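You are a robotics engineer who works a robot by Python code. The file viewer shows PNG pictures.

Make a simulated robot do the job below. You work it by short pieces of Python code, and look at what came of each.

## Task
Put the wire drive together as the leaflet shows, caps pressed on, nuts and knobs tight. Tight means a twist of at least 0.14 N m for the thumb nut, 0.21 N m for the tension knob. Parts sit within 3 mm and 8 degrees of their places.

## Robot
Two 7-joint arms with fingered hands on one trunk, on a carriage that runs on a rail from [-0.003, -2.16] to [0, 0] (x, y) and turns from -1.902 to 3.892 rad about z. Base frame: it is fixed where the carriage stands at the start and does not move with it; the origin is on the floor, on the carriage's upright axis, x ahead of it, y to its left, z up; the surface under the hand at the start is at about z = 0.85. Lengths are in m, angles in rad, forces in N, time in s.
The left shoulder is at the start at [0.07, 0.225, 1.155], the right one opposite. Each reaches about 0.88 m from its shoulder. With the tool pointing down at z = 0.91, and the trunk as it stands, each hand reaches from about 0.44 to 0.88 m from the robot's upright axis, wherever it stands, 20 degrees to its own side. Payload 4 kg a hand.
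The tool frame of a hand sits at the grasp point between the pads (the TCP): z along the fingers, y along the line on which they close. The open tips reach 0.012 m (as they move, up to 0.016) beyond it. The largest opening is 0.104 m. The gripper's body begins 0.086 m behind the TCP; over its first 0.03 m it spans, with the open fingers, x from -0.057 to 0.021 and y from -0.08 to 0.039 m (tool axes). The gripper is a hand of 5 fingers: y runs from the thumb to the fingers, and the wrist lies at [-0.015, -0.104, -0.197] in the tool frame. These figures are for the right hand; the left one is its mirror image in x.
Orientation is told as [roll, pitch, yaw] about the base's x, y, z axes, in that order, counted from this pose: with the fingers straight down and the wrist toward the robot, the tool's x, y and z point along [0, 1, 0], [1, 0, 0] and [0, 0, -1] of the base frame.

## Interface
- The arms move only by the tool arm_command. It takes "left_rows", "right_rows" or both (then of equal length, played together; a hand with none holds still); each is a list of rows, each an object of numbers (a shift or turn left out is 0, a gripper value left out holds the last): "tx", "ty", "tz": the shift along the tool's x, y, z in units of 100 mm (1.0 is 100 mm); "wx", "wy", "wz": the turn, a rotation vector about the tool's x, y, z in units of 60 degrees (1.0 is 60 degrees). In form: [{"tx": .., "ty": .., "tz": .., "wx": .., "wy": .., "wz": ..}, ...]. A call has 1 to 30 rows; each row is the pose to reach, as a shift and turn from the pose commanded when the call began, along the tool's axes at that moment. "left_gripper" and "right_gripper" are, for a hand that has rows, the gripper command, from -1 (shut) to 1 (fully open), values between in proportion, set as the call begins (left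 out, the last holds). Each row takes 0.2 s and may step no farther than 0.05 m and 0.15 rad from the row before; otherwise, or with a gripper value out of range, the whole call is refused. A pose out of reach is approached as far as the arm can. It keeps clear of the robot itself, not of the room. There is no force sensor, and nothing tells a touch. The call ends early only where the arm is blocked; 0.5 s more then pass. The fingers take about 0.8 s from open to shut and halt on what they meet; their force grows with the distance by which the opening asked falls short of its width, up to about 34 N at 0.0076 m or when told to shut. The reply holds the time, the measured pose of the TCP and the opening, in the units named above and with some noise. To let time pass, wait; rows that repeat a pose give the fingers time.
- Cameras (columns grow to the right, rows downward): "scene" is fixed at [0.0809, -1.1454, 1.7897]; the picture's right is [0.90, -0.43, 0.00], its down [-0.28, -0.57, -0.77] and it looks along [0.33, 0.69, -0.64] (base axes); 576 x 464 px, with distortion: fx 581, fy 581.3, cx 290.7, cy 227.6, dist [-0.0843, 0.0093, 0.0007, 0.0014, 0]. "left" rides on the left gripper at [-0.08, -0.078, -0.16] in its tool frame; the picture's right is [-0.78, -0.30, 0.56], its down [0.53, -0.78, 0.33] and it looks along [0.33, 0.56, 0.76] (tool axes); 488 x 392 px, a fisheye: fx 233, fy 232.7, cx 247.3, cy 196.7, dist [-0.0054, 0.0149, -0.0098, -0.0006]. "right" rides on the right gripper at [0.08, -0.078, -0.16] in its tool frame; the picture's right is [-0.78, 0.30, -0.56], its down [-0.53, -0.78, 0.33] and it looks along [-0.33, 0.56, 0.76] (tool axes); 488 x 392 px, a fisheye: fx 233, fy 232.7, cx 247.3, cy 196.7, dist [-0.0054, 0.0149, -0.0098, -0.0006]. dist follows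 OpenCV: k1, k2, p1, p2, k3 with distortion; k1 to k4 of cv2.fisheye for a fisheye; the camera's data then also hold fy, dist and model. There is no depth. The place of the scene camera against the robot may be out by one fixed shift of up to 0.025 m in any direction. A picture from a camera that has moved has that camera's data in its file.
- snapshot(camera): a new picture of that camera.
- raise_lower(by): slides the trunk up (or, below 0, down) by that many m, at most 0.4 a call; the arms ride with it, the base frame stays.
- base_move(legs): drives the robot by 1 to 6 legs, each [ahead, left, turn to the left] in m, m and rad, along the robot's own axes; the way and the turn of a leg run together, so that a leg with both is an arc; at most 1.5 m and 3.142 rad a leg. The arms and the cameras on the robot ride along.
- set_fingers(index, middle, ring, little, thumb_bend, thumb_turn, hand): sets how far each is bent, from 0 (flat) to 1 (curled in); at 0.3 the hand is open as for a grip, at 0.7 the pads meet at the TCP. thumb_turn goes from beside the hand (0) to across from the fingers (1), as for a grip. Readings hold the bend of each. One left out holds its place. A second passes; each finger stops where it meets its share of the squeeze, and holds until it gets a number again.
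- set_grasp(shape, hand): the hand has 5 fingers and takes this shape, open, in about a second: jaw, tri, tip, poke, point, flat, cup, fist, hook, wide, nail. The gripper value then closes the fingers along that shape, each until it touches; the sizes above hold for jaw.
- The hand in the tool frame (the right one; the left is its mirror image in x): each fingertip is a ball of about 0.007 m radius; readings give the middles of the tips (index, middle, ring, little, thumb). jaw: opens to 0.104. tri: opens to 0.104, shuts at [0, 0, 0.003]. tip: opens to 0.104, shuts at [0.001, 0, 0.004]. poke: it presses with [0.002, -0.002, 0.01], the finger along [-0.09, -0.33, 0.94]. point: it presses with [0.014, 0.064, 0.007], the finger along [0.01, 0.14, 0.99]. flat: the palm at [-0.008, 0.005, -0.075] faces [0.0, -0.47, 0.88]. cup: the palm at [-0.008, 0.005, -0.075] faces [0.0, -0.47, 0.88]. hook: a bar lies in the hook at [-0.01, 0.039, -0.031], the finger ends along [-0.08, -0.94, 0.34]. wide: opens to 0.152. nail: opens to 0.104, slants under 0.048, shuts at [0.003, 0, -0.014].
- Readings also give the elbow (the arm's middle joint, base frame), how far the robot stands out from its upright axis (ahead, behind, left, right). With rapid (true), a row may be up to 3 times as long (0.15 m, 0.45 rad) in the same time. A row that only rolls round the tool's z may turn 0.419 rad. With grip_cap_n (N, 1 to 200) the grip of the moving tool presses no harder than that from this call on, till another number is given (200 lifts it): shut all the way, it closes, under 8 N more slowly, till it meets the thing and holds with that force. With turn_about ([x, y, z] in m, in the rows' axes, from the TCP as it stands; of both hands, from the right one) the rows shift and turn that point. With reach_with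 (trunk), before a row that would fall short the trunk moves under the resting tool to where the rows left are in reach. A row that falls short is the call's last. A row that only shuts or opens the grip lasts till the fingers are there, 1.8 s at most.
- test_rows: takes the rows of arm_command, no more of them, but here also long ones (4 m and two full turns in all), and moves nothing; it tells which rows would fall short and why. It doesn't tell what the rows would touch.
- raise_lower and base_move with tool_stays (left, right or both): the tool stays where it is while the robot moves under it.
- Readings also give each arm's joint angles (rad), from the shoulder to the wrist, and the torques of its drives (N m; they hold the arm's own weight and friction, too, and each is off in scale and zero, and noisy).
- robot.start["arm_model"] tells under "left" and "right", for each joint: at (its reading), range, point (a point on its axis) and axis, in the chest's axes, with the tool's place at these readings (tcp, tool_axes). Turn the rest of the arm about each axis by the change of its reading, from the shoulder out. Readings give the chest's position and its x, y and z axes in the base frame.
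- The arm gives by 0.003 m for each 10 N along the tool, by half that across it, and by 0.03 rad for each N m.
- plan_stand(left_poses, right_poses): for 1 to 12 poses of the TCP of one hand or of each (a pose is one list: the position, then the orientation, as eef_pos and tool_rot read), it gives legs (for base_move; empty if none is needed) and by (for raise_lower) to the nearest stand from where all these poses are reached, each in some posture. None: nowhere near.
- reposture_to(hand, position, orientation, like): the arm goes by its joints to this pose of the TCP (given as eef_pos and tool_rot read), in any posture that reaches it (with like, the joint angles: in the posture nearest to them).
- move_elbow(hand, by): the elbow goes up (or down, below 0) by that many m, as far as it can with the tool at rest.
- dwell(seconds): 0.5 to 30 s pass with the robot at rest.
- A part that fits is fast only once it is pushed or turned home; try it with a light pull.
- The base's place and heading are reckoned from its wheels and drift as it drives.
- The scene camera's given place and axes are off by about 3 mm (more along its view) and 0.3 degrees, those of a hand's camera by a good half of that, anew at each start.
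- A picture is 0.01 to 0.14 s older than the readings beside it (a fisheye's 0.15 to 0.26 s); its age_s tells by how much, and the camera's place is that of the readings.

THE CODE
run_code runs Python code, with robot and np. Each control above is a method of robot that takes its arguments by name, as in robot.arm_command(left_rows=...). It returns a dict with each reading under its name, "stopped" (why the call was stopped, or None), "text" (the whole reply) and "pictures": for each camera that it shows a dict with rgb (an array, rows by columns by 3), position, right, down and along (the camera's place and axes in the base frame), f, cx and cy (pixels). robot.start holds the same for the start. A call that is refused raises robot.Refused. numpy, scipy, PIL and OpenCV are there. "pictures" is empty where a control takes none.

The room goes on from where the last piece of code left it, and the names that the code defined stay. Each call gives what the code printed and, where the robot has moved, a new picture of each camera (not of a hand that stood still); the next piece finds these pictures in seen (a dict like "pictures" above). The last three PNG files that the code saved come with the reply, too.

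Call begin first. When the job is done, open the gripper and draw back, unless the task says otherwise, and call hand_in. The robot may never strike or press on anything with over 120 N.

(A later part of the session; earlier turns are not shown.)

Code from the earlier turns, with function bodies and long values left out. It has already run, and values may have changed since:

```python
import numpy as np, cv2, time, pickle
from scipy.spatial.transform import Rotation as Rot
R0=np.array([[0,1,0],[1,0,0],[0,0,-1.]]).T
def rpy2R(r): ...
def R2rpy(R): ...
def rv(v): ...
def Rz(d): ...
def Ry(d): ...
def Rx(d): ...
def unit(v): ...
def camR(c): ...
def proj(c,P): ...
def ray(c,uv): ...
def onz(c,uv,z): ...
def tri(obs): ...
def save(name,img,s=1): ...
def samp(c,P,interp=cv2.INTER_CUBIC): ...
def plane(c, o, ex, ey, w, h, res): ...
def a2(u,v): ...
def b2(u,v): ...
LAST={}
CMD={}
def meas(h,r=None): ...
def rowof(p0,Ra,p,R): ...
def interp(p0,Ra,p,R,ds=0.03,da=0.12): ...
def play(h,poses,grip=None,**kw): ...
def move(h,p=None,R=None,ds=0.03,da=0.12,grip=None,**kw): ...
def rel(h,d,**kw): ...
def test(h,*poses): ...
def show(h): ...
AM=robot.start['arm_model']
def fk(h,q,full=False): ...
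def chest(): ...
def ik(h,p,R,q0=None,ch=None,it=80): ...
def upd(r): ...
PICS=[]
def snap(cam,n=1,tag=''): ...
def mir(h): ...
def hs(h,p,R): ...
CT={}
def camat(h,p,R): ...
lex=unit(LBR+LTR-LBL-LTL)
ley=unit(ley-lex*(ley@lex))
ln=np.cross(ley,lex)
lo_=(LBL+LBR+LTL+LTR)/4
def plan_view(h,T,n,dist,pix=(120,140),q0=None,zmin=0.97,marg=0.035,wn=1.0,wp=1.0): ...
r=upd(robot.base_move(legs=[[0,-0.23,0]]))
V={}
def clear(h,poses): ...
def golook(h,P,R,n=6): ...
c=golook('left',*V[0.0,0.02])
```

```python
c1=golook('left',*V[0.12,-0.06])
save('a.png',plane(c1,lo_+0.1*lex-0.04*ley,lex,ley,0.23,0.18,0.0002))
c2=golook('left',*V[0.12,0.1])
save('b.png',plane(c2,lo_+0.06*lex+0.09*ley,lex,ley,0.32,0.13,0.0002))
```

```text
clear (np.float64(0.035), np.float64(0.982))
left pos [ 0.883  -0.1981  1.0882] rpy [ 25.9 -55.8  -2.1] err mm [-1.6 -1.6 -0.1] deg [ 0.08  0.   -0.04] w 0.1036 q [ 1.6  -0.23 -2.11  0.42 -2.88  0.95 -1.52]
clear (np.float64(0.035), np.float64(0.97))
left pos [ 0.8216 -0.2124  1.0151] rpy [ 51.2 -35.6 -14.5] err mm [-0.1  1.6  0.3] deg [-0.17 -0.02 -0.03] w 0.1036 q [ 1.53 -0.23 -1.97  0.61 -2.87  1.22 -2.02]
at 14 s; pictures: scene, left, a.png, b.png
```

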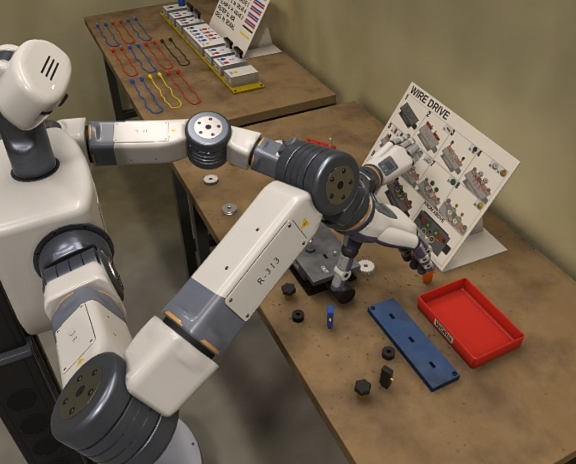

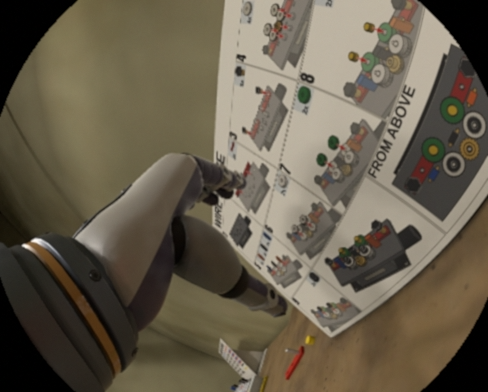

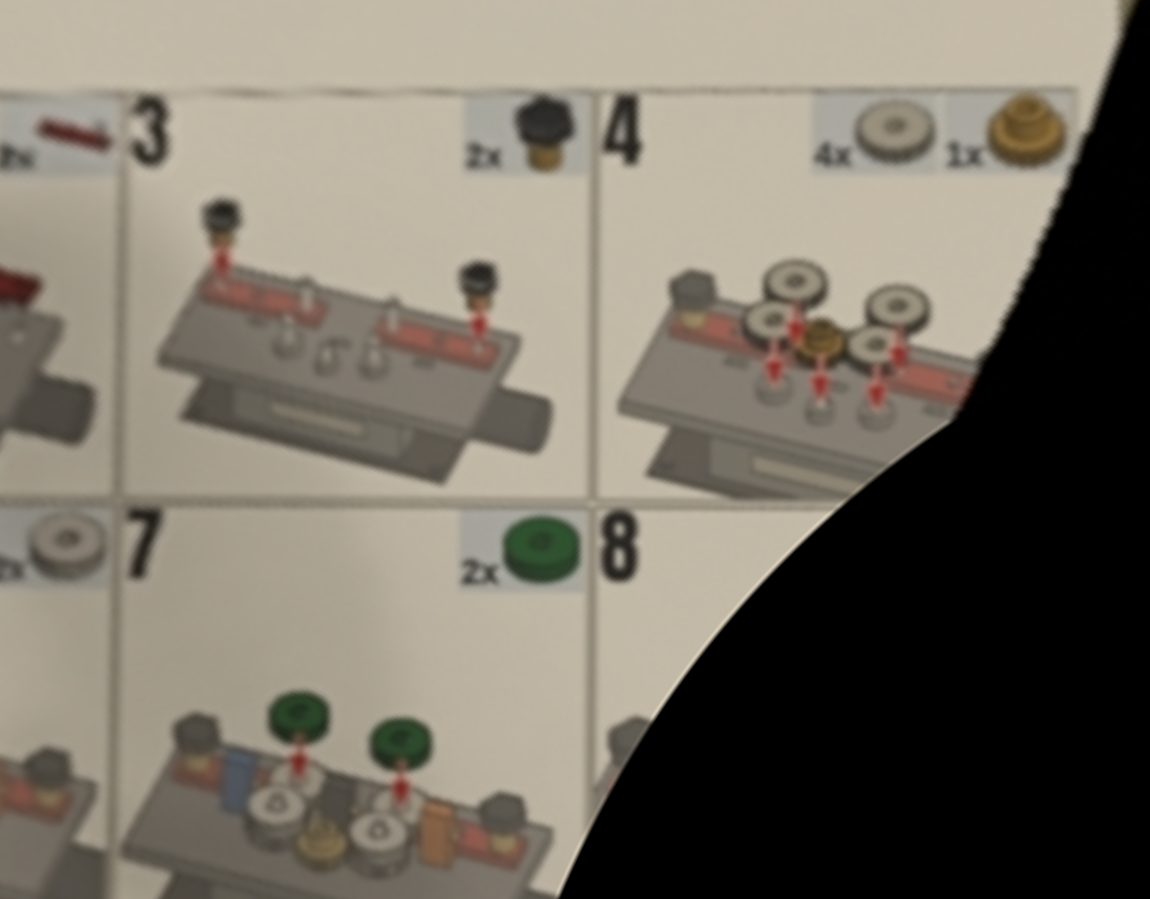

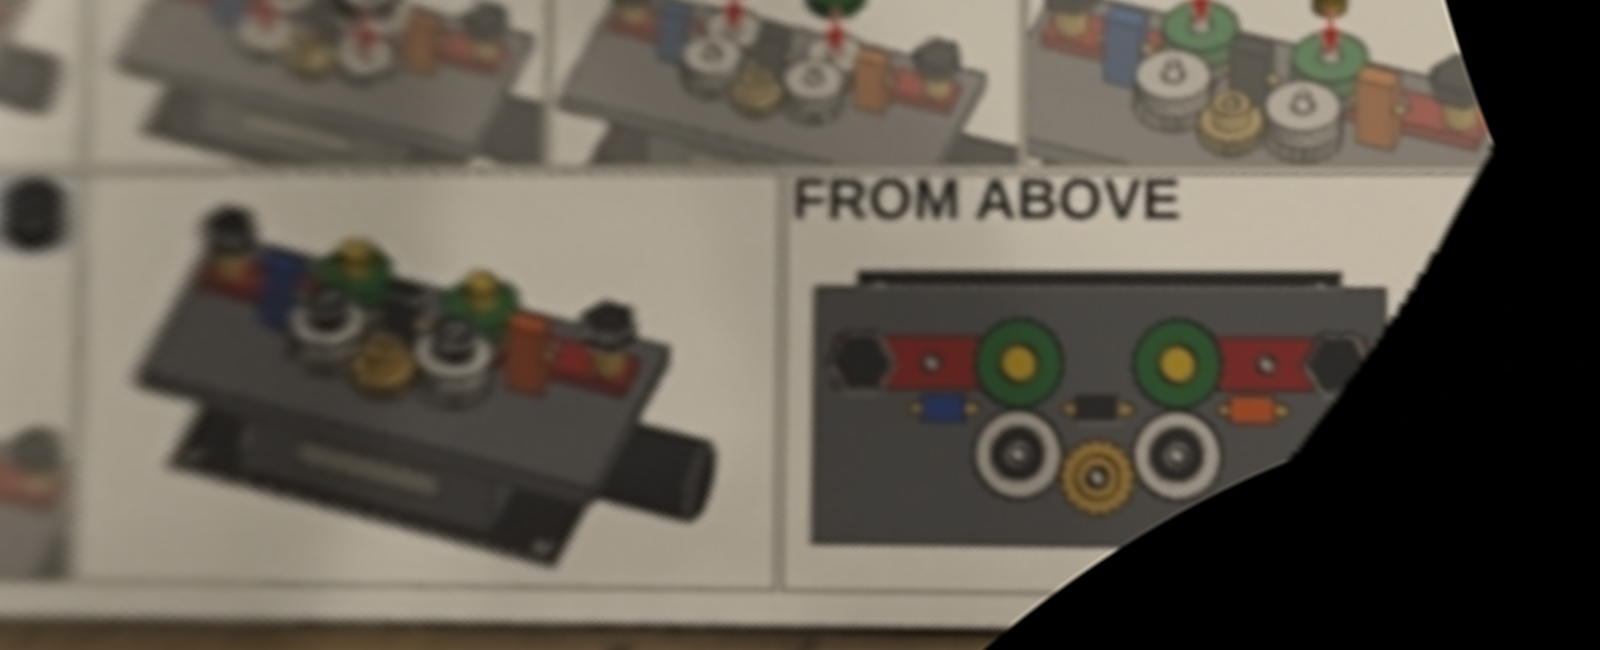

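```python
P,R=plan_view('left',lo_+0.16*lex-0.02*ley,ln,0.13,pix=(140,170),wp=3)
c3=golook('left',P,R)
save('a.png',plane(c3,lo_+0.14*lex+0.015*ley,lex,ley,0.14,0.27,0.0002))
P,R=plan_view('left',lo_-0.12*lex-0.03*ley,ln,0.13,pix=(120,160),wp=2)
move('left',CMD['left'][0]+ln*0.02)
c4=golook('left',P,R)
save('b.png',plane(c4,lo_-0.11*lex-0.02*ley,lex,ley,0.21,0.18,0.00017))
```

```text
left [ 0.8572 -0.2826  1.0544] [ 30. -47. -19.] D 0.215 ang 14.0 [366. 166.] [ 1.67 -0.25 -2.26  0.6  -2.71  0.82 -1.54]
clear (np.float64(0.034), np.float64(0.976))
left pos [ 0.8572 -0.2839  1.0556] rpy [ 29.6 -47.3 -18.8] err mm [-0.  -1.3  1.2] deg [-0.07 -0.03  0.03] w 0.1036 q [ 1.62 -0.2  -2.04  0.62 -2.88  0.86 -1.64]
left [0.8591 0.0041 1.0344] [ 15. -51.  32.] D 0.145 ang 33.0 [388. 158.] [ 1.59  0.02 -2.14  0.58 -2.71  1.24 -1.44]
clear (np.float64(0.036), np.float64(0.978))
left pos [0.8587 0.0027 1.0356] rpy [ 15.  -51.1  31.5] err mm [-0.4 -1.4  1.2] deg [ 0.21 -0.03 -0.22] w 0.1036 q [ 1.62  0.04 -2.13  0.62 -2.72  1.26 -1.45]
at 20 s; pictures: scene, left, a.png, b.png
```

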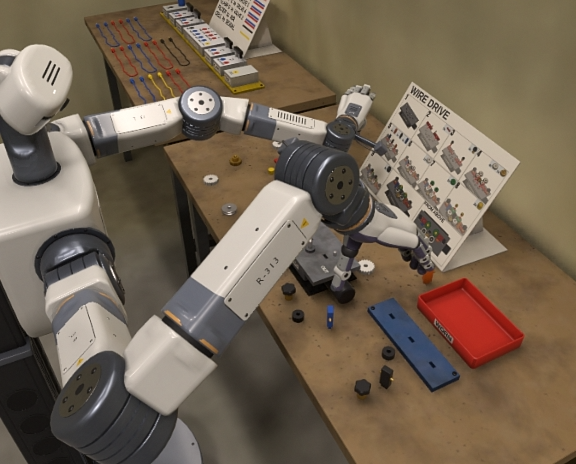

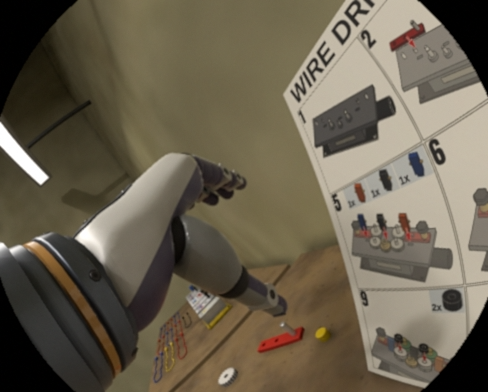

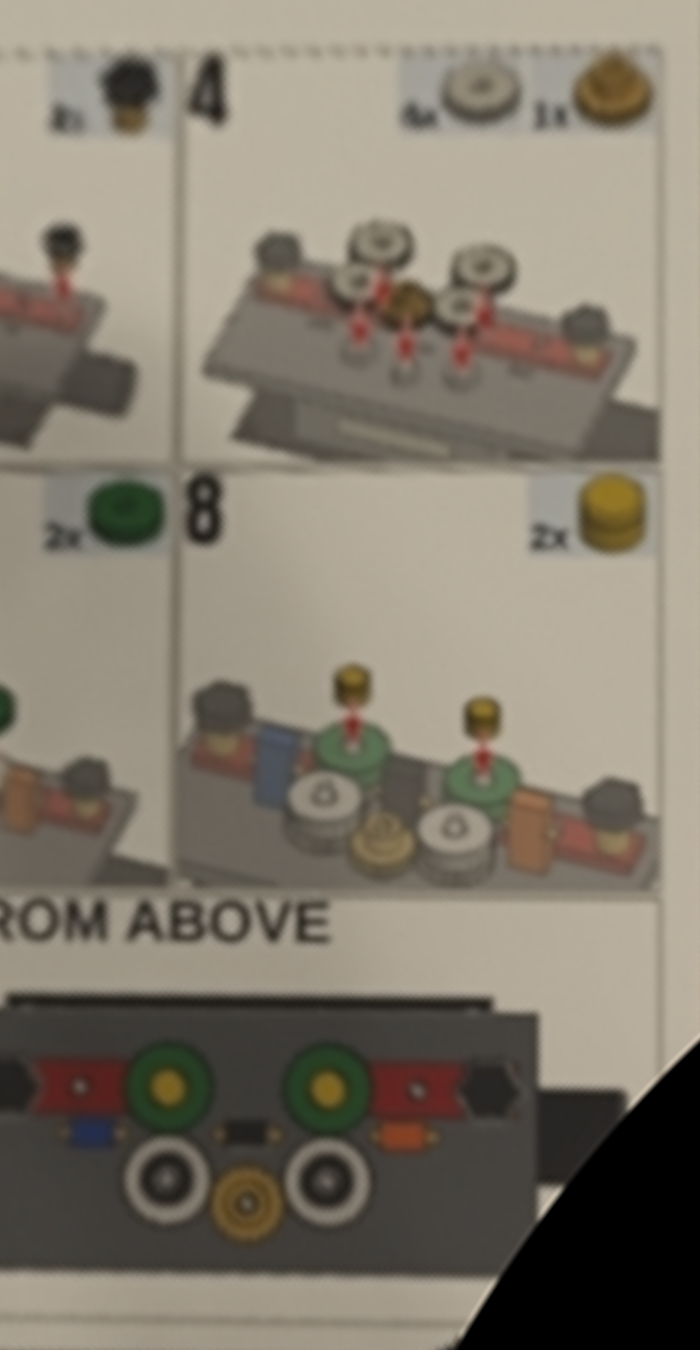

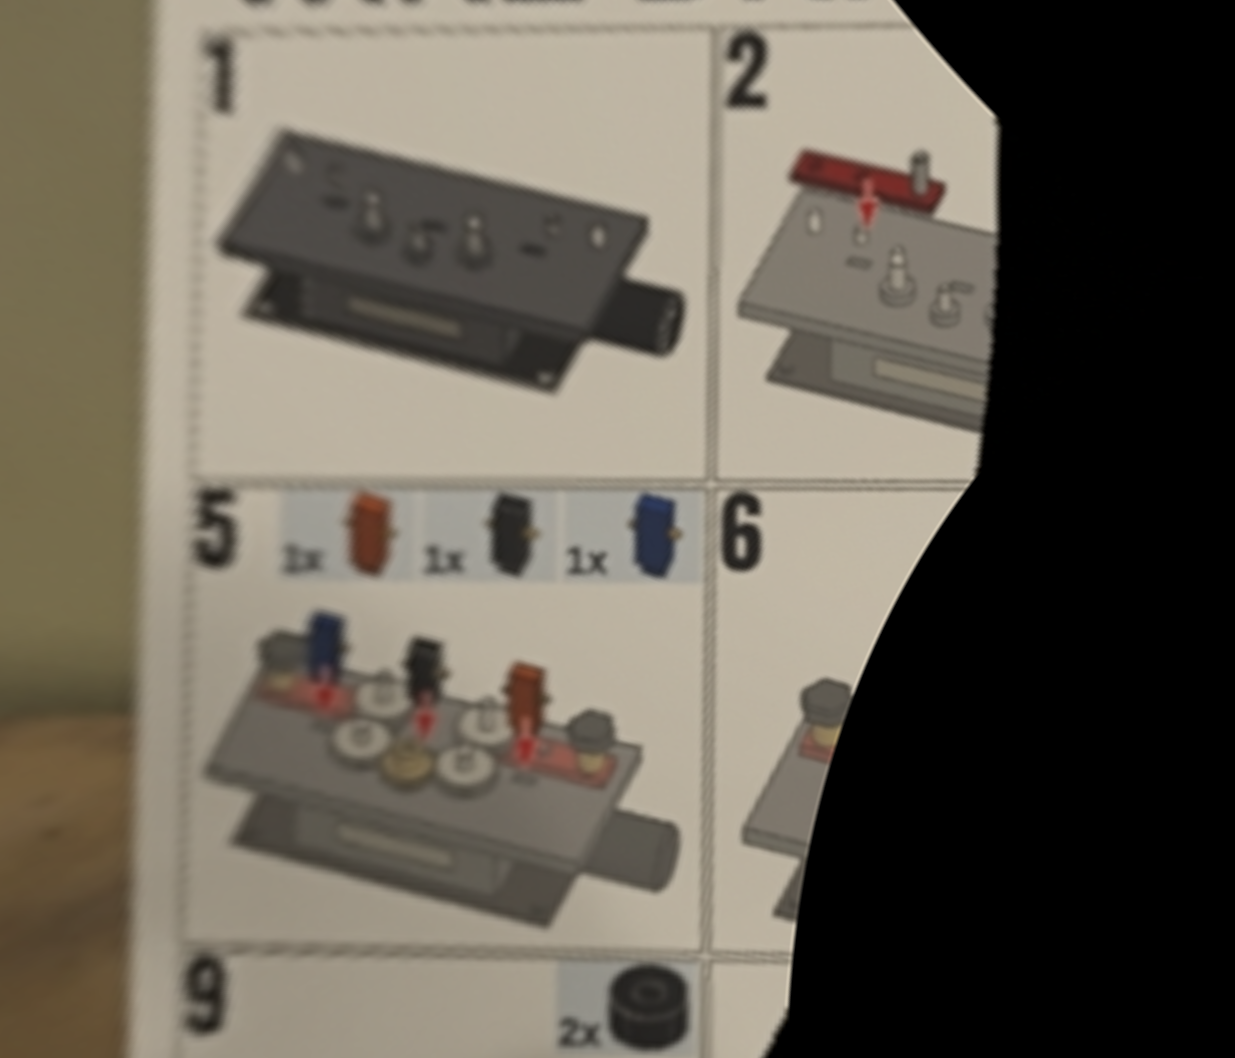

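```python
for c in PICS:
    h=c['cam']; p,R=meas(h,c['rd']); pc,Rc=c['cmd'][h]
    P,RR=fk(h,c['rd'][h+'_joint angles']); c0=np.array(c['rd']['chest position']); C=np.array(c['rd']['chest axes']).T
    print(R.T@(c['position']-p), np.degrees(Rot.from_matrix(R.T@camR(c)@CT[h][1].T).as_rotvec()), '| cmd', Rc.T@(c['position']-pc), '| fk-meas',(c0+C@P-p)*1e3,c0)
move('left',CMD['left'][0]+ln*0.06)
path=interp(*CMD['left'],[0.60,0.10,1.06],R0); print(clear('left',path))
play('left',path); show('left')
```

```text
[-0.08   -0.0777 -0.1588] [-0.0965 -0.239   0.0601] | cmd [-0.0796 -0.0772 -0.1587] | fk-meas [-0.6482 -0.527  -0.6141] [-0.0008 -0.2321  1.1553]
[-0.0781 -0.0761 -0.1592] [-0.1364 -0.0882  0.0922] | cmd [-0.079  -0.0772 -0.1611] | fk-meas [-0.7222  0.1178  0.4064] [-0.0006 -0.2322  1.1553]
[-0.0807 -0.0778 -0.16  ] [-0.088  -0.0626 -0.0869] | cmd [-0.079  -0.0778 -0.1593] | fk-meas [-1.8979 -1.5742  0.9543] [-0.001  -0.2313  1.1585]
[-0.0789 -0.0792 -0.1599] [ 0.0752 -0.0896  0.0248] | cmd [-0.0798 -0.0779 -0.161 ] | fk-meas [-1.9676  1.012   0.5301] [-0.0009 -0.2314  1.1585]
[-0.0783 -0.0769 -0.158 ] [ 0.0091 -0.0865 -0.0477] | cmd [-0.0784 -0.0775 -0.1596] | fk-meas [-1.0951  1.94   -0.2581] [-0.0003 -0.2313  1.1495]
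(np.float64(0.115), np.float64(1.01))
left pos [0.5986 0.1009 1.0605] rpy [-0.2  0.1 -0.2] err mm [-1.4  0.9  0.5] deg [-0.23  0.06 -0.17] w 0.1036 q [ 2.11  1.09 -1.95  1.74 -1.7   1.11 -2.45]
at 23 s; pictures: scene, left
```

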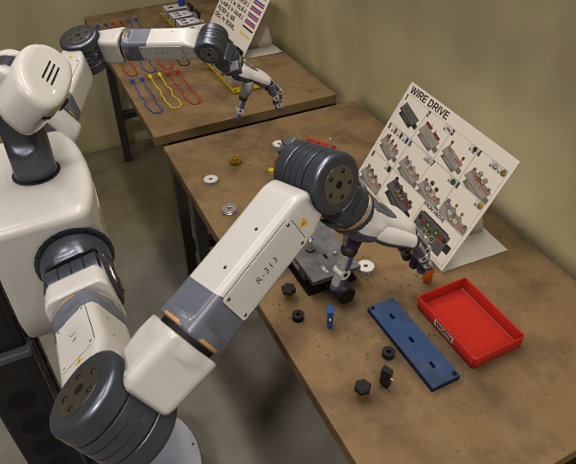

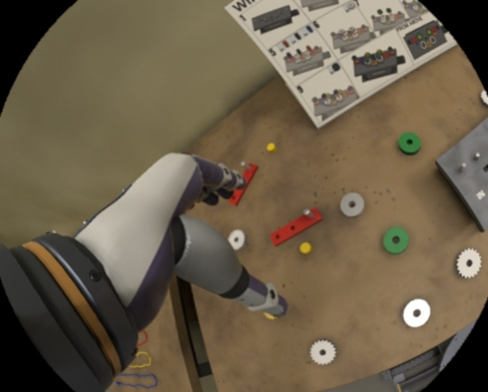

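```python
def iks(h,p,R,n=30,seed=0):
    rg=np.random.default_rng(seed); lo,hi=np.array(AM[h]['range']).T; out=[]
    for i in range(n):
        q,e=ik(h,p,R,rg.uniform(lo,hi))
        if e<1e-3: out.append((np.minimum(q-lo,hi-q).min(),q,fk(h,q,True)[2][3]+chest()[0]))
    return sorted(out,key=lambda x:-x[0])
for m,q,el in iks('right',[0.56,-0.35,1.0],R0,40)[:12]: print(round(m,2),q.round(2),el.round(2))
for h,q0 in(('left',[2.11,1.09,-1.95,1.74,-1.7,1.11,-2.45]),('right',[2.11,1.09,1.95,1.74,1.7,-1.11,2.45]),('right',LAST['right_joint angles'])):
    print(h)
    for sg in(1,-1):
        q=np.array(q0); s=''
        for yaw in range(0,181,15):
            q,e=ik(h,[0.57,-0.25,0.94],Rz(sg*yaw)@R0,q)
            if e>1e-3: break
            if yaw%45==0: s+=f'\n   {sg*yaw} {q.round(2)}'
        print(s,' fails at',sg*yaw)
```

```text
0.38 [ 1.4   0.67 -1.21  1.97  0.93 -1.62  1.16] [ 0.35 -0.65  1.11]
0.38 [ 1.39  0.67 -1.2   1.97 -2.22  1.63 -1.98] [ 0.35 -0.65  1.11]
0.23 [ 2.3   0.5  -2.33  1.97 -1.81  0.88 -1.62] [ 0.31 -0.61  1.34]
0.2 [ 1.14  0.55 -0.89  1.97  0.75 -1.81  0.99] [ 0.35 -0.62  1.04]
0.19 [ 2.33  0.48 -2.37  1.97  1.35 -0.84  1.53] [ 0.3  -0.6   1.35]
0.07 [ 0.99  0.42 -0.68  1.97 -2.56  1.93 -2.31] [ 0.34 -0.58  0.99]
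0.07 [ 0.99  0.41 -0.68  1.97 -2.57  1.94 -2.32] [ 0.34 -0.58  0.99]
0.05 [ 0.97  0.39 -0.65  1.97  0.54 -1.95  0.79] [ 0.34 -0.57  0.98]
0.05 [ 2.43  0.37 -2.52  1.97  1.41 -0.7   1.57] [ 0.29 -0.57  1.38]
0.05 [-1.1   2.49  1.15  1.97  1.21 -1.15  1.42] [ 0.32 -0.65  1.27]
0.05 [-1.1   2.49  1.15  1.97  1.21 -1.15  1.42] [ 0.32 -0.65  1.27]
0.05 [-1.03  2.52  1.06  1.97 -1.9   1.09 -1.7 ] [ 0.32 -0.64  1.29]
left

   0 [ 1.86  0.25 -1.95  1.74 -2.02  1.2  -1.51]
   45 [ 1.82  0.02 -1.92  1.47 -1.81  1.65 -0.94]
   90 [ 1.72 -0.16 -1.88  1.01 -1.55  1.96 -0.48]  fails at 135

   0 [ 1.86  0.25 -1.95  1.74 -2.02  1.2  -1.51]
   -45 [ 1.83  0.42 -1.94  1.7  -1.75  0.72 -2.5 ]  fails at -60
right
  fails at 0
  fails at 0
right
  fails at 0
  fails at 0
at 23 s; pictures: none, as the robot has not moved
```

```python
def yawrange(h,p,q0,Rb=R0):
    res=[]
    q1,e=ik(h,p,Rb,q0)
    if e>1e-3: return None
    for sg in(1,-1):
        q=q1.copy()
        for yaw in range(0,241,10):
            q,e=ik(h,p,Rz(sg*yaw)@Rb,q,it=40)
            if e>1e-3: break
        res.append(sg*(yaw-10))
    return res,q1.round(2)
for h in('left','right'):
  for q0 in ([1.9,.4,-1.9,1.8,-2,1.2,-1.6],[1.9,.4,-1.9,1.8,1.2,-1.2,1.5]):
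    for p in([0.58,-0.15,0.94],[0.57,-0.25,0.94],[0.58,-0.35,0.94]):
        print(h,p,yawrange(h,p,q0))
q,e=ik('right',[0.52,-0.58,1.2],R0,[1.9,0.9,-1.8,1.9,1.4,-1.2,1.5]); print(q,e)
r=upd(robot.reposture_to(hand='right',position=[0.52,-0.58,1.2],orientation=[0,0,0],like=[float(x) for x in q]))
CMD['right']=(np.array([0.52,-0.58,1.2]),R0.copy()); show('right'); show('left'); print(LAST['chest position'])
```

```text
left [0.58, -0.15, 0.94] ([230, -50], array([ 1.86,  0.53, -1.97,  1.86, -2.07,  1.14, -1.63]))
left [0.57, -0.25, 0.94] ([120, -50], array([ 1.84,  0.26, -1.92,  1.74, -2.04,  1.22, -1.52]))
left [0.58, -0.35, 0.94] ([60, -60], array([ 1.79, -0.02, -1.88,  1.44, -1.98,  1.25, -1.54]))
left [0.58, -0.15, 0.94] ([130, -200], array([ 1.87,  0.53, -1.97,  1.86,  1.07, -1.14,  1.51]))
left [0.57, -0.25, 0.94] ([120, -170], array([ 1.84,  0.26, -1.93,  1.74,  1.11, -1.22,  1.63]))
left [0.58, -0.35, 0.94] ([60, -130], array([ 1.8 , -0.03, -1.89,  1.44,  1.17, -1.24,  1.6 ]))
right [0.58, -0.15, 0.94] ([60, -80], array([ 1.81,  0.08, -1.89,  1.55, -2.  ,  1.24, -1.53]))
right [0.57, -0.25, 0.94] ([50, -230], array([ 1.85,  0.37, -1.94,  1.81, -2.05,  1.2 , -1.54]))
right [0.58, -0.35, 0.94] ([40, -230], array([ 1.88,  0.63, -1.99,  1.9 , -2.08,  1.11, -1.69]))
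right [0.58, -0.15, 0.94] ([140, -80], array([ 1.81,  0.08, -1.9 ,  1.55,  1.15, -1.23,  1.61]))
right [0.57, -0.25, 0.94] ([200, -130], array([ 1.85,  0.36, -1.94,  1.81,  1.09, -1.19,  1.6 ]))
right [0.58, -0.35, 0.94] ([200, -130], array([ 1.88,  0.63, -1.99,  1.9 ,  1.06, -1.11,  1.45]))
[ 2.2677  1.1676 -1.6656  1.7774  1.5807 -1.52    0.6084] 5.900806149579324e-05
right pos [ 0.5189 -0.5802  1.201 ] rpy [-0.1  0.   0.1] err mm [-1.1 -0.2  1. ] deg [-0.11 -0.    0.11] w 0.1036 q [ 2.19  1.17 -1.57  1.78  1.56 -1.55  0.61]
left pos [0.5985 0.1009 1.0605] rpy [-0.1  0.1 -0.1] err mm [-1.5  0.9  0.5] deg [-0.11  0.06 -0.06] w 0.1036 q [ 2.13  1.08 -1.98  1.74 -1.7   1.1  -2.44]
[-0.0001, -0.2309, 1.1497]
at 28 s; pictures: scene, right
```

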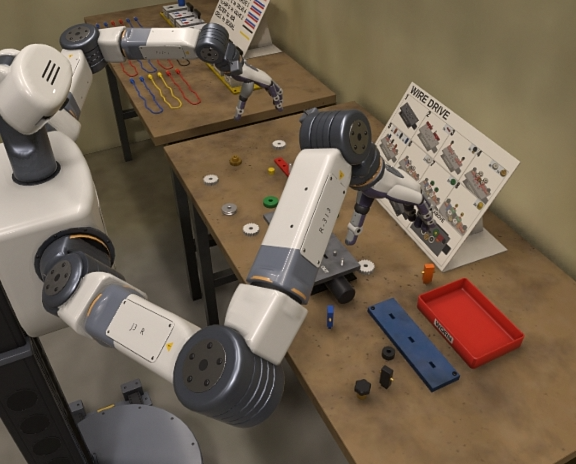

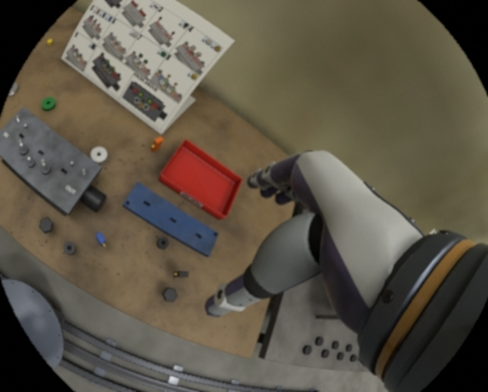

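```python
move('left',[0.55,0.08,1.25],R0)
q,e=ik('left',[0.55,0.08,1.25],R0,[2.2,1.0,-1.7,1.8,1.5,-1.5,0.8]); print(q,e)
r=upd(robot.reposture_to(hand='left',position=[0.55,0.08,1.25],orientation=[0,0,0],like=[float(x) for x in q])); show('left')
def look(h,P,R,n=4,tag='',zmin=0.95):
    path=interp(*CMD[h],P,R,0.035,0.12); cl=clear(h,path)
    assert cl[0]>0.02 and cl[1]>zmin,cl
    r=play(h,path); assert not r['stopped']
    upd(robot.dwell(seconds=0.5)); show(h)
    return snap(h,n,tag)
def top(c,x,y,z,w,h,res): return plane(c,[x,y,z],[0,-1,0],[-1,0,0],w,h,res)
SV=[]
for P,yaw in[([0.60,0.28,1.0],0),([0.70,0.22,1.0],0),([0.55,0.16,1.0],0),([0.66,0.10,1.0],0),([0.6,0.05,1.0],-40),([0.55,0.0,1.0],0),([0.62,-0.10,1.0],0),([0.60,-0.22,1.0],0)]:
    SV.append(look('left',P,Rz(yaw)@R0,tag='sv'))
save('a.png',top(SV[0],0.62,0.08,0.855,0.5,0.44,0.0004))
save('b.png',top(SV[-2],0.565,-0.25,0.91,0.30,0.16,0.0002))
```

```text
[ 2.2878  0.9718 -1.6322  1.5911  1.6106 -1.5672  0.6179] 1.0459198758072599e-06
left pos [0.5501 0.0798 1.2496] rpy [0.1 0.  0.1] err mm [ 0.1 -0.2 -0.4] deg [0.11 0.   0.11] w 0.1036 q [ 2.24  0.98 -1.57  1.59  1.58 -1.6   0.62]
left pos [0.601  0.2806 0.999 ] rpy [0.2 0.1 0. ] err mm [ 1.   0.6 -1. ] deg [ 0.23  0.11 -0.  ] w 0.1036 q [ 1.79  1.3  -1.71  1.43  1.52 -1.02  0.15]
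left pos [0.7008 0.2197 1.0007] rpy [0.2 0.1 0. ] err mm [ 0.8 -0.3  0.7] deg [ 0.23  0.11 -0.  ] w 0.1036 q [ 1.76  0.96 -1.73  1.12  1.56 -0.97  0.18]
left pos [0.5495 0.1599 1.0001] rpy [0.2 0.1 0. ] err mm [-0.5 -0.1  0.1] deg [ 0.23  0.11 -0.  ] w 0.1036 q [ 1.87  1.35 -1.76  1.89  1.31 -1.1   0.61]
left pos [0.6585 0.0988 1.0004] rpy [-0.1  0.  -0.1] err mm [-1.5 -1.2  0.4] deg [-0.06  0.   -0.06] w 0.1036 q [ 1.81  0.98 -1.77  1.54  1.33 -1.04  0.65]
left pos [0.5999 0.0501 1.001 ] rpy [  0.2  -0.2 -40.1] err mm [-0.1  0.1  1. ] deg [-0.02 -0.29 -0.11] w 0.1036 q [ 1.73  1.07 -1.64  1.64  1.74 -0.99 -0.16]
left pos [ 0.5496 -0.0005  1.0004] rpy [ 0.1  0.  -0.1] err mm [-0.4 -0.5  0.4] deg [ 0.06 -0.   -0.11] w 0.1036 q [ 1.83  1.03 -1.75  2.04  1.14 -1.23  1.11]
left pos [ 0.6206 -0.0995  0.9997] rpy [ 0.1  0.  -0.1] err mm [ 0.6  0.5 -0.3] deg [ 0.06 -0.   -0.11] w 0.1036 q [ 1.79  0.66 -1.73  1.74  1.14 -1.24  1.18]
left pos [ 0.5997 -0.2211  0.9996] rpy [ 0.   0.  -0.1] err mm [-0.3 -1.1 -0.4] deg [-0.   -0.   -0.11] w 0.1036 q [ 1.78  0.36 -1.71  1.67  1.13 -1.34  1.39]
at 52 s; pictures: scene, left, a.png, b.png
```

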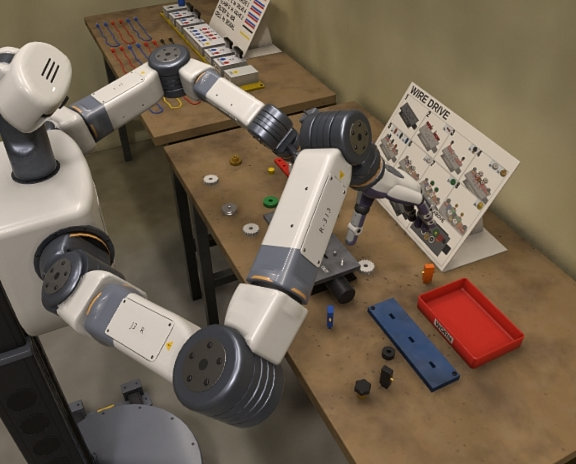

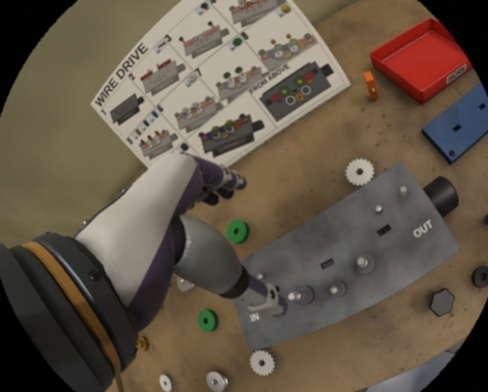

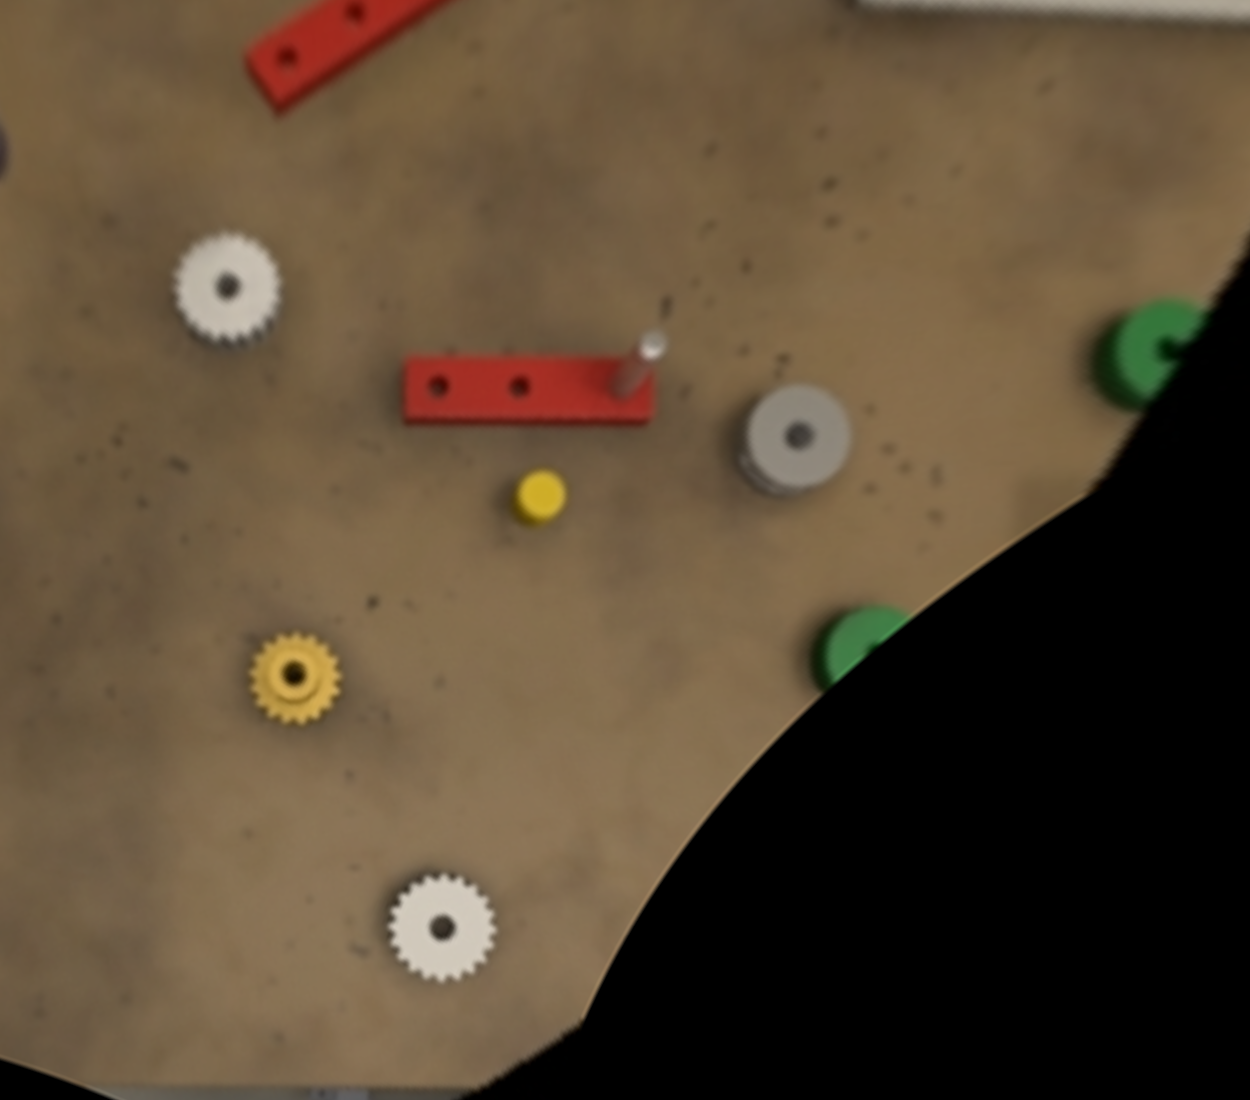

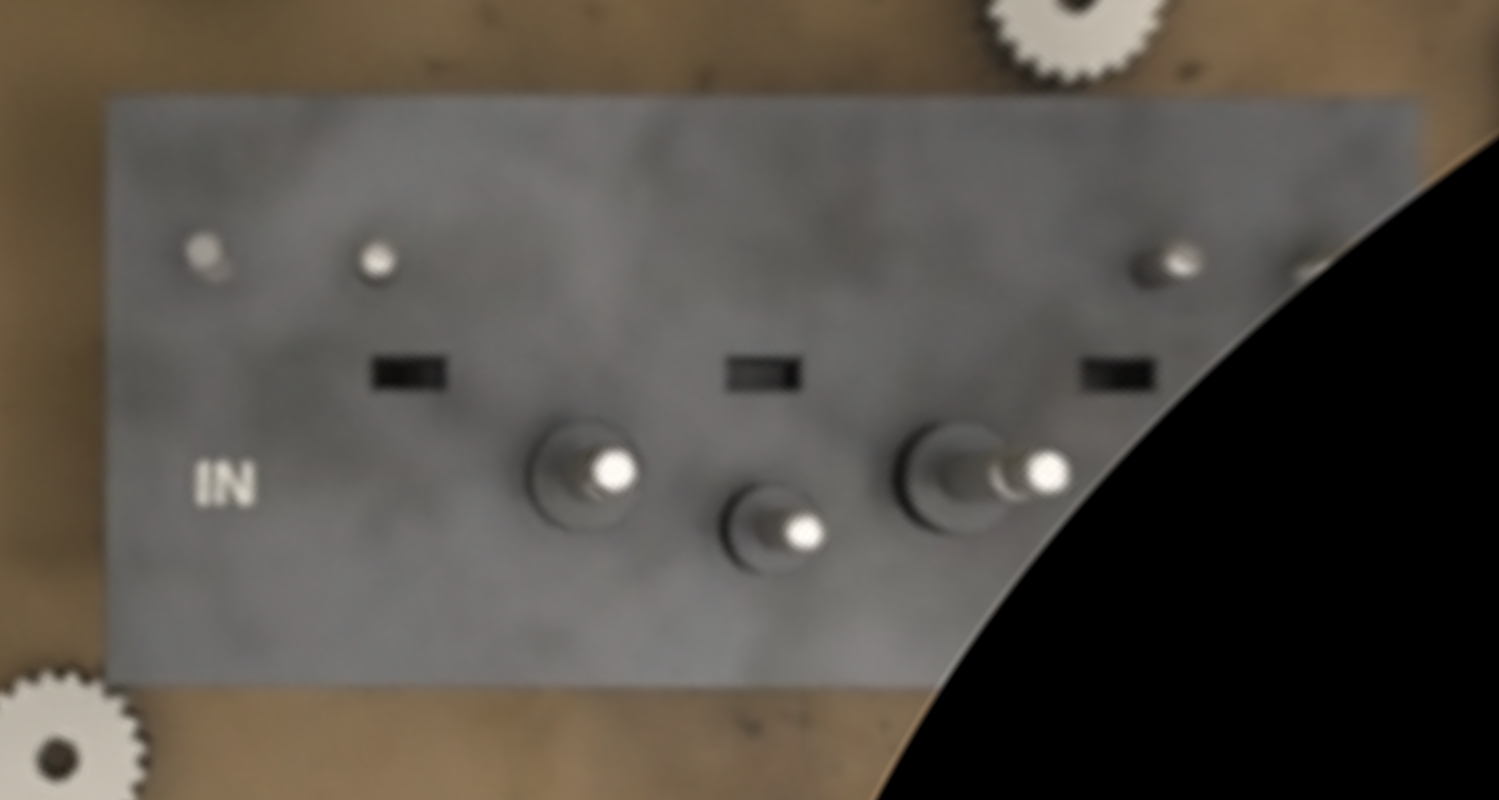

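```python
move('right',[0.52,-0.68,1.2])
for P,R in[([0.64,-0.20,1.0],Rz(35)@R0),([0.66,-0.27,1.0],Rz(75)@R0),([0.60,-0.16,1.06],Rz(20)@R0),([0.53,-0.17,1.0],Rz(-45)@R0),([0.47,-0.22,1.0],Rz(-85)@R0),
           ([0.56,-0.16,1.0],Ry(-35)@Rz(-20)@R0),([0.56,-0.14,1.0],Rx(25)@R0),([0.60,-0.06,1.0],Rx(40)@Rz(-20)@R0),([0.6,0.15,1.02],Rz(40)@R0),([0.62,0.2,1.02],Ry(-35)@Rz(-20)@R0),([0.60,0.22,1.12],R0)]:
    t=test('left',(np.array(P),R))
    if 'every row is in reach' not in t: print(P,t); continue
    SV.append(look('left',P,R,tag='sv'))
def virt(c,T,w,h,res):
    # perspective view centred on T, upright; res = m per px at T
    T=np.array(T,float); d=unit(T-c['position']); ex=np.cross(d,[0,0,1.])
    ex=unit(ex) if np.linalg.norm(ex)>.15 else np.array([0,-1.,0])
    ey=unit(np.cross(d,ex)); ex=np.cross(ey,d)
    return plane(c,T,ex,ey,w,h,res)
save('a.png',virt(SV[-6],[0.57,-0.25,0.92],0.3,0.15,0.0002))
```

```text
left pos [ 0.6393 -0.2008  1.0004] rpy [ 0.1 -0.1 35. ] err mm [-0.7 -0.8  0.4] deg [ 0.16 -0.03  0.01] w 0.1036 q [ 1.78  0.19 -1.73  1.38  1.16 -1.63  1.78]
left pos [ 0.6587 -0.2668  1.    ] rpy [ 0.  -0.2 73.3] err mm [-1.3  3.2  0. ] deg [ 0.17 -0.05 -1.72] w 0.1036 q [ 1.7  -0.36 -1.74  0.46  1.23 -1.88  1.99]
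left pos [ 0.6022 -0.156   1.0603] rpy [-0.2  0.  18.3] err mm [2.2 4.  0.3] deg [-0.16 -0.06 -1.67] w 0.1036 q [ 1.88  0.44 -1.66  1.68  1.2  -1.56  1.54]
left pos [ 0.5317 -0.1622  0.9996] rpy [  0.1  -0.1 -46.6] err mm [ 1.7  7.8 -0.4] deg [-0.   -0.16 -1.58] w 0.1036 q [ 1.7   0.75 -1.61  1.93  1.42 -0.99  0.44]
left pos [ 0.4703 -0.2116  0.999 ] rpy [  0.   -0.3 -86.7] err mm [ 0.3  8.4 -1. ] deg [-0.34 -0.02 -1.75] w 0.1036 q [ 1.62  0.66 -1.49  1.87  1.85 -1.04 -0.35]
left pos [ 0.5612 -0.1548  0.9991] rpy [ 13.3 -32.8 -25.6] err mm [ 1.2  5.2 -0.9] deg [-0.18 -0.15 -1.72] w 0.1036 q [ 1.34  0.78 -1.48  2.25  0.2  -1.25  1.2 ]
left pos [ 0.5629 -0.1335  0.9997] rpy [25.   0.1 -1.8] err mm [ 2.9  6.5 -0.3] deg [-0.02  0.11 -1.78] w 0.1036 q [ 1.59  0.41 -1.5   1.83  0.86 -1.86  1.1 ]
left pos [ 0.605  -0.0551  1.0006] rpy [ 38.4  12.8 -17. ] err mm [5.  4.9 0.6] deg [ 0.15  0.04 -1.47] w 0.1036 q [ 1.64  0.53 -1.57  1.72  0.9  -1.69  0.53]
left pos [0.6102 0.1535 1.0214] rpy [-0.1 -0.1 38.2] err mm [10.2  3.5  1.4] deg [-0.01 -0.08 -1.78] w 0.1036 q [ 1.5   1.04 -1.3   1.7   0.94 -1.59  1.25]
left pos [0.6331 0.2041 1.0218] rpy [ 13.2 -32.7 -25.3] err mm [13.1  4.1  1.8] deg [-0.24  0.06 -1.47] w 0.1036 q [ 1.31  1.44 -1.37  1.72  1.43 -0.29 -0.1 ]
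left pos [0.613  0.2247 1.1204] rpy [-0.1  0.1 -1.7] err mm [13.   4.7  0.4] deg [-0.11  0.06 -1.72] w 0.1036 q [ 1.67  1.16 -1.23  1.41  1.4  -1.37  0.21]
at 81 s; pictures: scene, right, left, a.png
```

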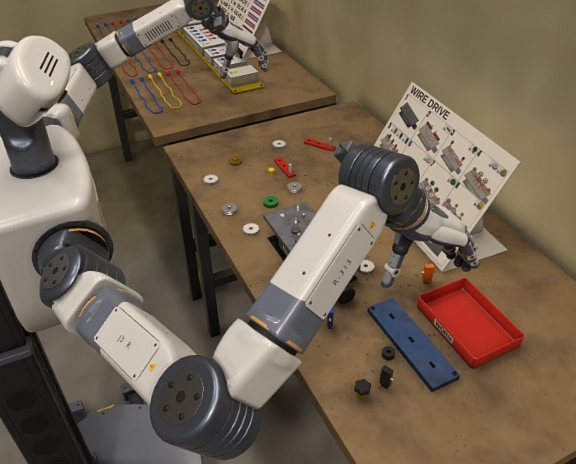

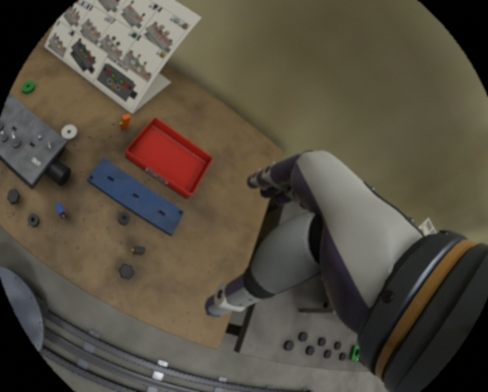

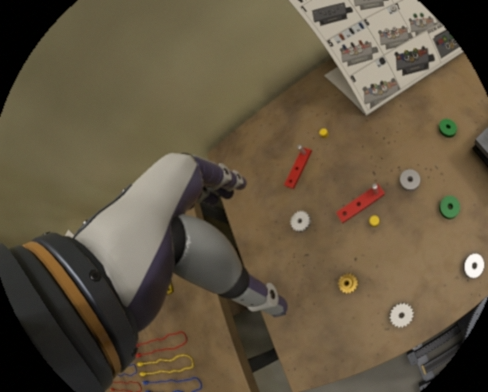

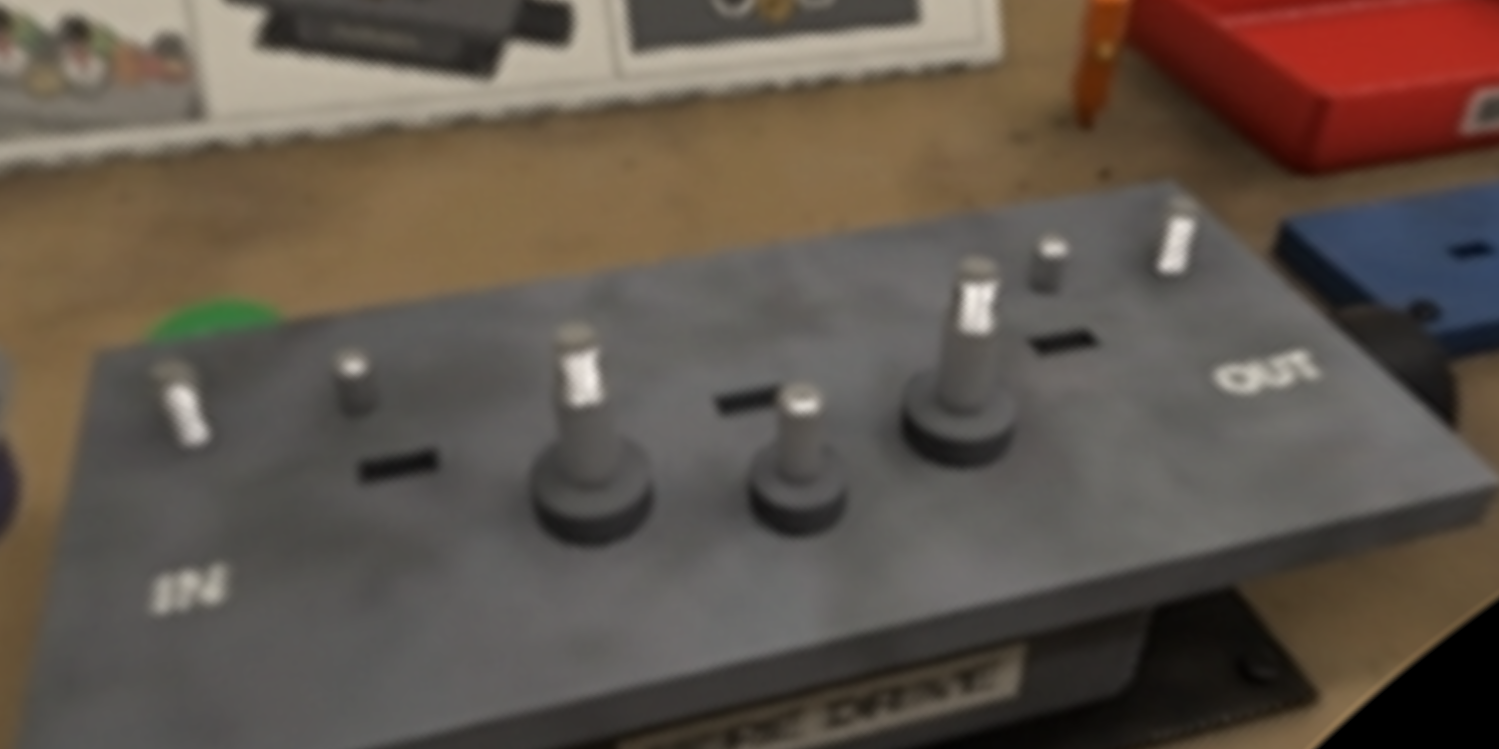

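```python
for P,R in[([0.58,-0.70,1.0],R0),([0.60,-0.60,1.0],R0),([0.55,-0.5,1.0],R0),([0.70,-0.5,1.0],R0),([0.52,-0.45,1.0],Rz(45)@R0),([0.62,-0.42,1.0],R0),([0.62,-0.30,1.0],R0),([0.64,-0.30,1.0],Rz(-35)@R0),([0.66,-0.22,1.0],Rz(-75)@R0),([0.53,-0.32,1.0],Rz(45)@R0),([0.47,-0.27,1.0],Rz(85)@R0),
           ([0.56,-0.34,1.0],Ry(-35)@Rz(20)@R0),([0.56,-0.36,1.0],Rx(-25)@R0),([0.60,-0.44,1.0],Rx(-40)@Rz(20)@R0),([0.50,-0.55,1.0],Ry(-35)@Rz(20)@R0),([0.56,-0.66,1.12],R0)]:
    t=test('right',(np.array(P),R))
    if 'every row is in reach' not in t: print(P,t); continue
    SV.append(look('right',P,R,tag='sv'))
save('a.png',top(SV[-15],0.60,-0.48,0.86,0.4,0.42,0.0004))
pickle.dump(PICS,open('pics.pkl','wb'))
```

```text
right pos [ 0.5801 -0.7002  0.9991] rpy [-0.1  0.1  0.1] err mm [ 0.1 -0.2 -0.9] deg [-0.11  0.06  0.11] w 0.1037 q [ 1.78  1.35 -1.73  1.63  1.42 -1.    0.33]
right pos [ 0.5996 -0.5999  1.0007] rpy [-0.1  0.1  0.1] err mm [-0.4  0.1  0.7] deg [-0.11  0.06  0.11] w 0.1037 q [ 1.81  1.19 -1.78  1.75  1.29 -1.04  0.65]
right pos [ 0.5514 -0.4992  1.0003] rpy [-0.1  0.1  0.1] err mm [1.4 0.8 0.3] deg [-0.11  0.06  0.11] w 0.1037 q [ 1.83  1.12 -1.78  2.03  1.15 -1.17  1.02]
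right pos [ 0.6993 -0.4998  1.0022] rpy [-0.1  0.   0.1] err mm [-0.7  0.2  2.2] deg [-0.11 -0.    0.11] w 0.1037 q [ 1.77  0.78 -1.77  1.41  1.3  -1.02  0.73]
right pos [ 0.5198 -0.4523  1.0013] rpy [ 0.1 -0.1 44.7] err mm [-0.2 -2.3  1.3] deg [ 0.08 -0.   -0.25] w 0.1037 q [ 1.78  1.14 -1.71  1.98  1.64 -0.94  0.06]
right pos [ 0.62   -0.4205  1.0006] rpy [ 0.3 -0.1  0.3] err mm [ 0.  -0.5  0.6] deg [ 0.29 -0.11  0.29] w 0.1037 q [ 1.77  0.8  -1.74  1.78  1.14 -1.17  1.09]
right pos [ 0.6203 -0.3008  0.9999] rpy [0.1 0.  0.2] err mm [ 0.3 -0.8 -0.1] deg [0.06 0.   0.23] w 0.1037 q [ 1.78  0.5  -1.74  1.69  1.12 -1.26  1.29]
right pos [ 0.6401 -0.2995  1.001 ] rpy [  0.3  -0.1 -34.8] err mm [0.1 0.5 1. ] deg [ 0.2  -0.21  0.22] w 0.1037 q [ 1.78  0.29 -1.76  1.47  1.14 -1.6   1.78]
right pos [ 0.6609 -0.2194  0.999 ] rpy [ -0.   -0.1 -74.8] err mm [ 0.9  0.6 -1. ] deg [-0.11 -0.03  0.23] w 0.1037 q [ 1.69 -0.26 -1.74  0.6   1.25 -1.89  2.06]
right pos [ 0.5299 -0.3194  1.0012] rpy [-0.1 -0.2 45. ] err mm [-0.1  0.6  1.2] deg [ 0.12 -0.2   0.03] w 0.1037 q [ 1.77  0.8  -1.7   1.96  1.44 -0.93  0.45]
right pos [ 0.469  -0.2692  0.9993] rpy [-0.2  0.1 85.1] err mm [-1.   0.8 -0.7] deg [-0.08 -0.22  0.14] w 0.1037 q [ 1.64  0.72 -1.56  1.91  1.84 -0.99 -0.36]
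right pos [ 0.5601 -0.339   1.0002] rpy [-13.3 -32.9  24.1] err mm [0.1 1.  0.2] deg [ 0.25 -0.19  0.2 ] w 0.1037 q [ 1.32  0.87 -1.5   2.28  0.17 -1.21  1.22]
right pos [ 0.5603 -0.3607  1.0008] rpy [-25.    0.1   0.3] err mm [ 0.3 -0.7  0.8] deg [0.02 0.11 0.29] w 0.1037 q [ 1.55  0.5  -1.48  1.89  0.83 -1.85  1.1 ]
right pos [ 0.5999 -0.4397  0.9988] rpy [-38.3  13.1  15.9] err mm [-0.1  0.3 -1.2] deg [-0.12  0.35  0.3 ] w 0.1037 q [ 1.6   0.61 -1.57  1.77  0.88 -1.68  0.54]
right pos [ 0.5002 -0.5493  1.0002] rpy [-13.7 -32.6  24.1] err mm [0.2 0.7 0.2] deg [-0.18 -0.07 -0.01] w 0.1037 q [ 1.25  1.64 -1.5   2.37  0.18 -0.52  1.16]
right pos [ 0.5599 -0.6597  1.1203] rpy [0.  0.  0.2] err mm [-0.1  0.3  0.3] deg [-0.   -0.    0.17] w 0.1037 q [ 1.6   1.28 -1.16  1.7   1.38 -1.41  0.39]
at 119 s; pictures: scene, right, a.png
```

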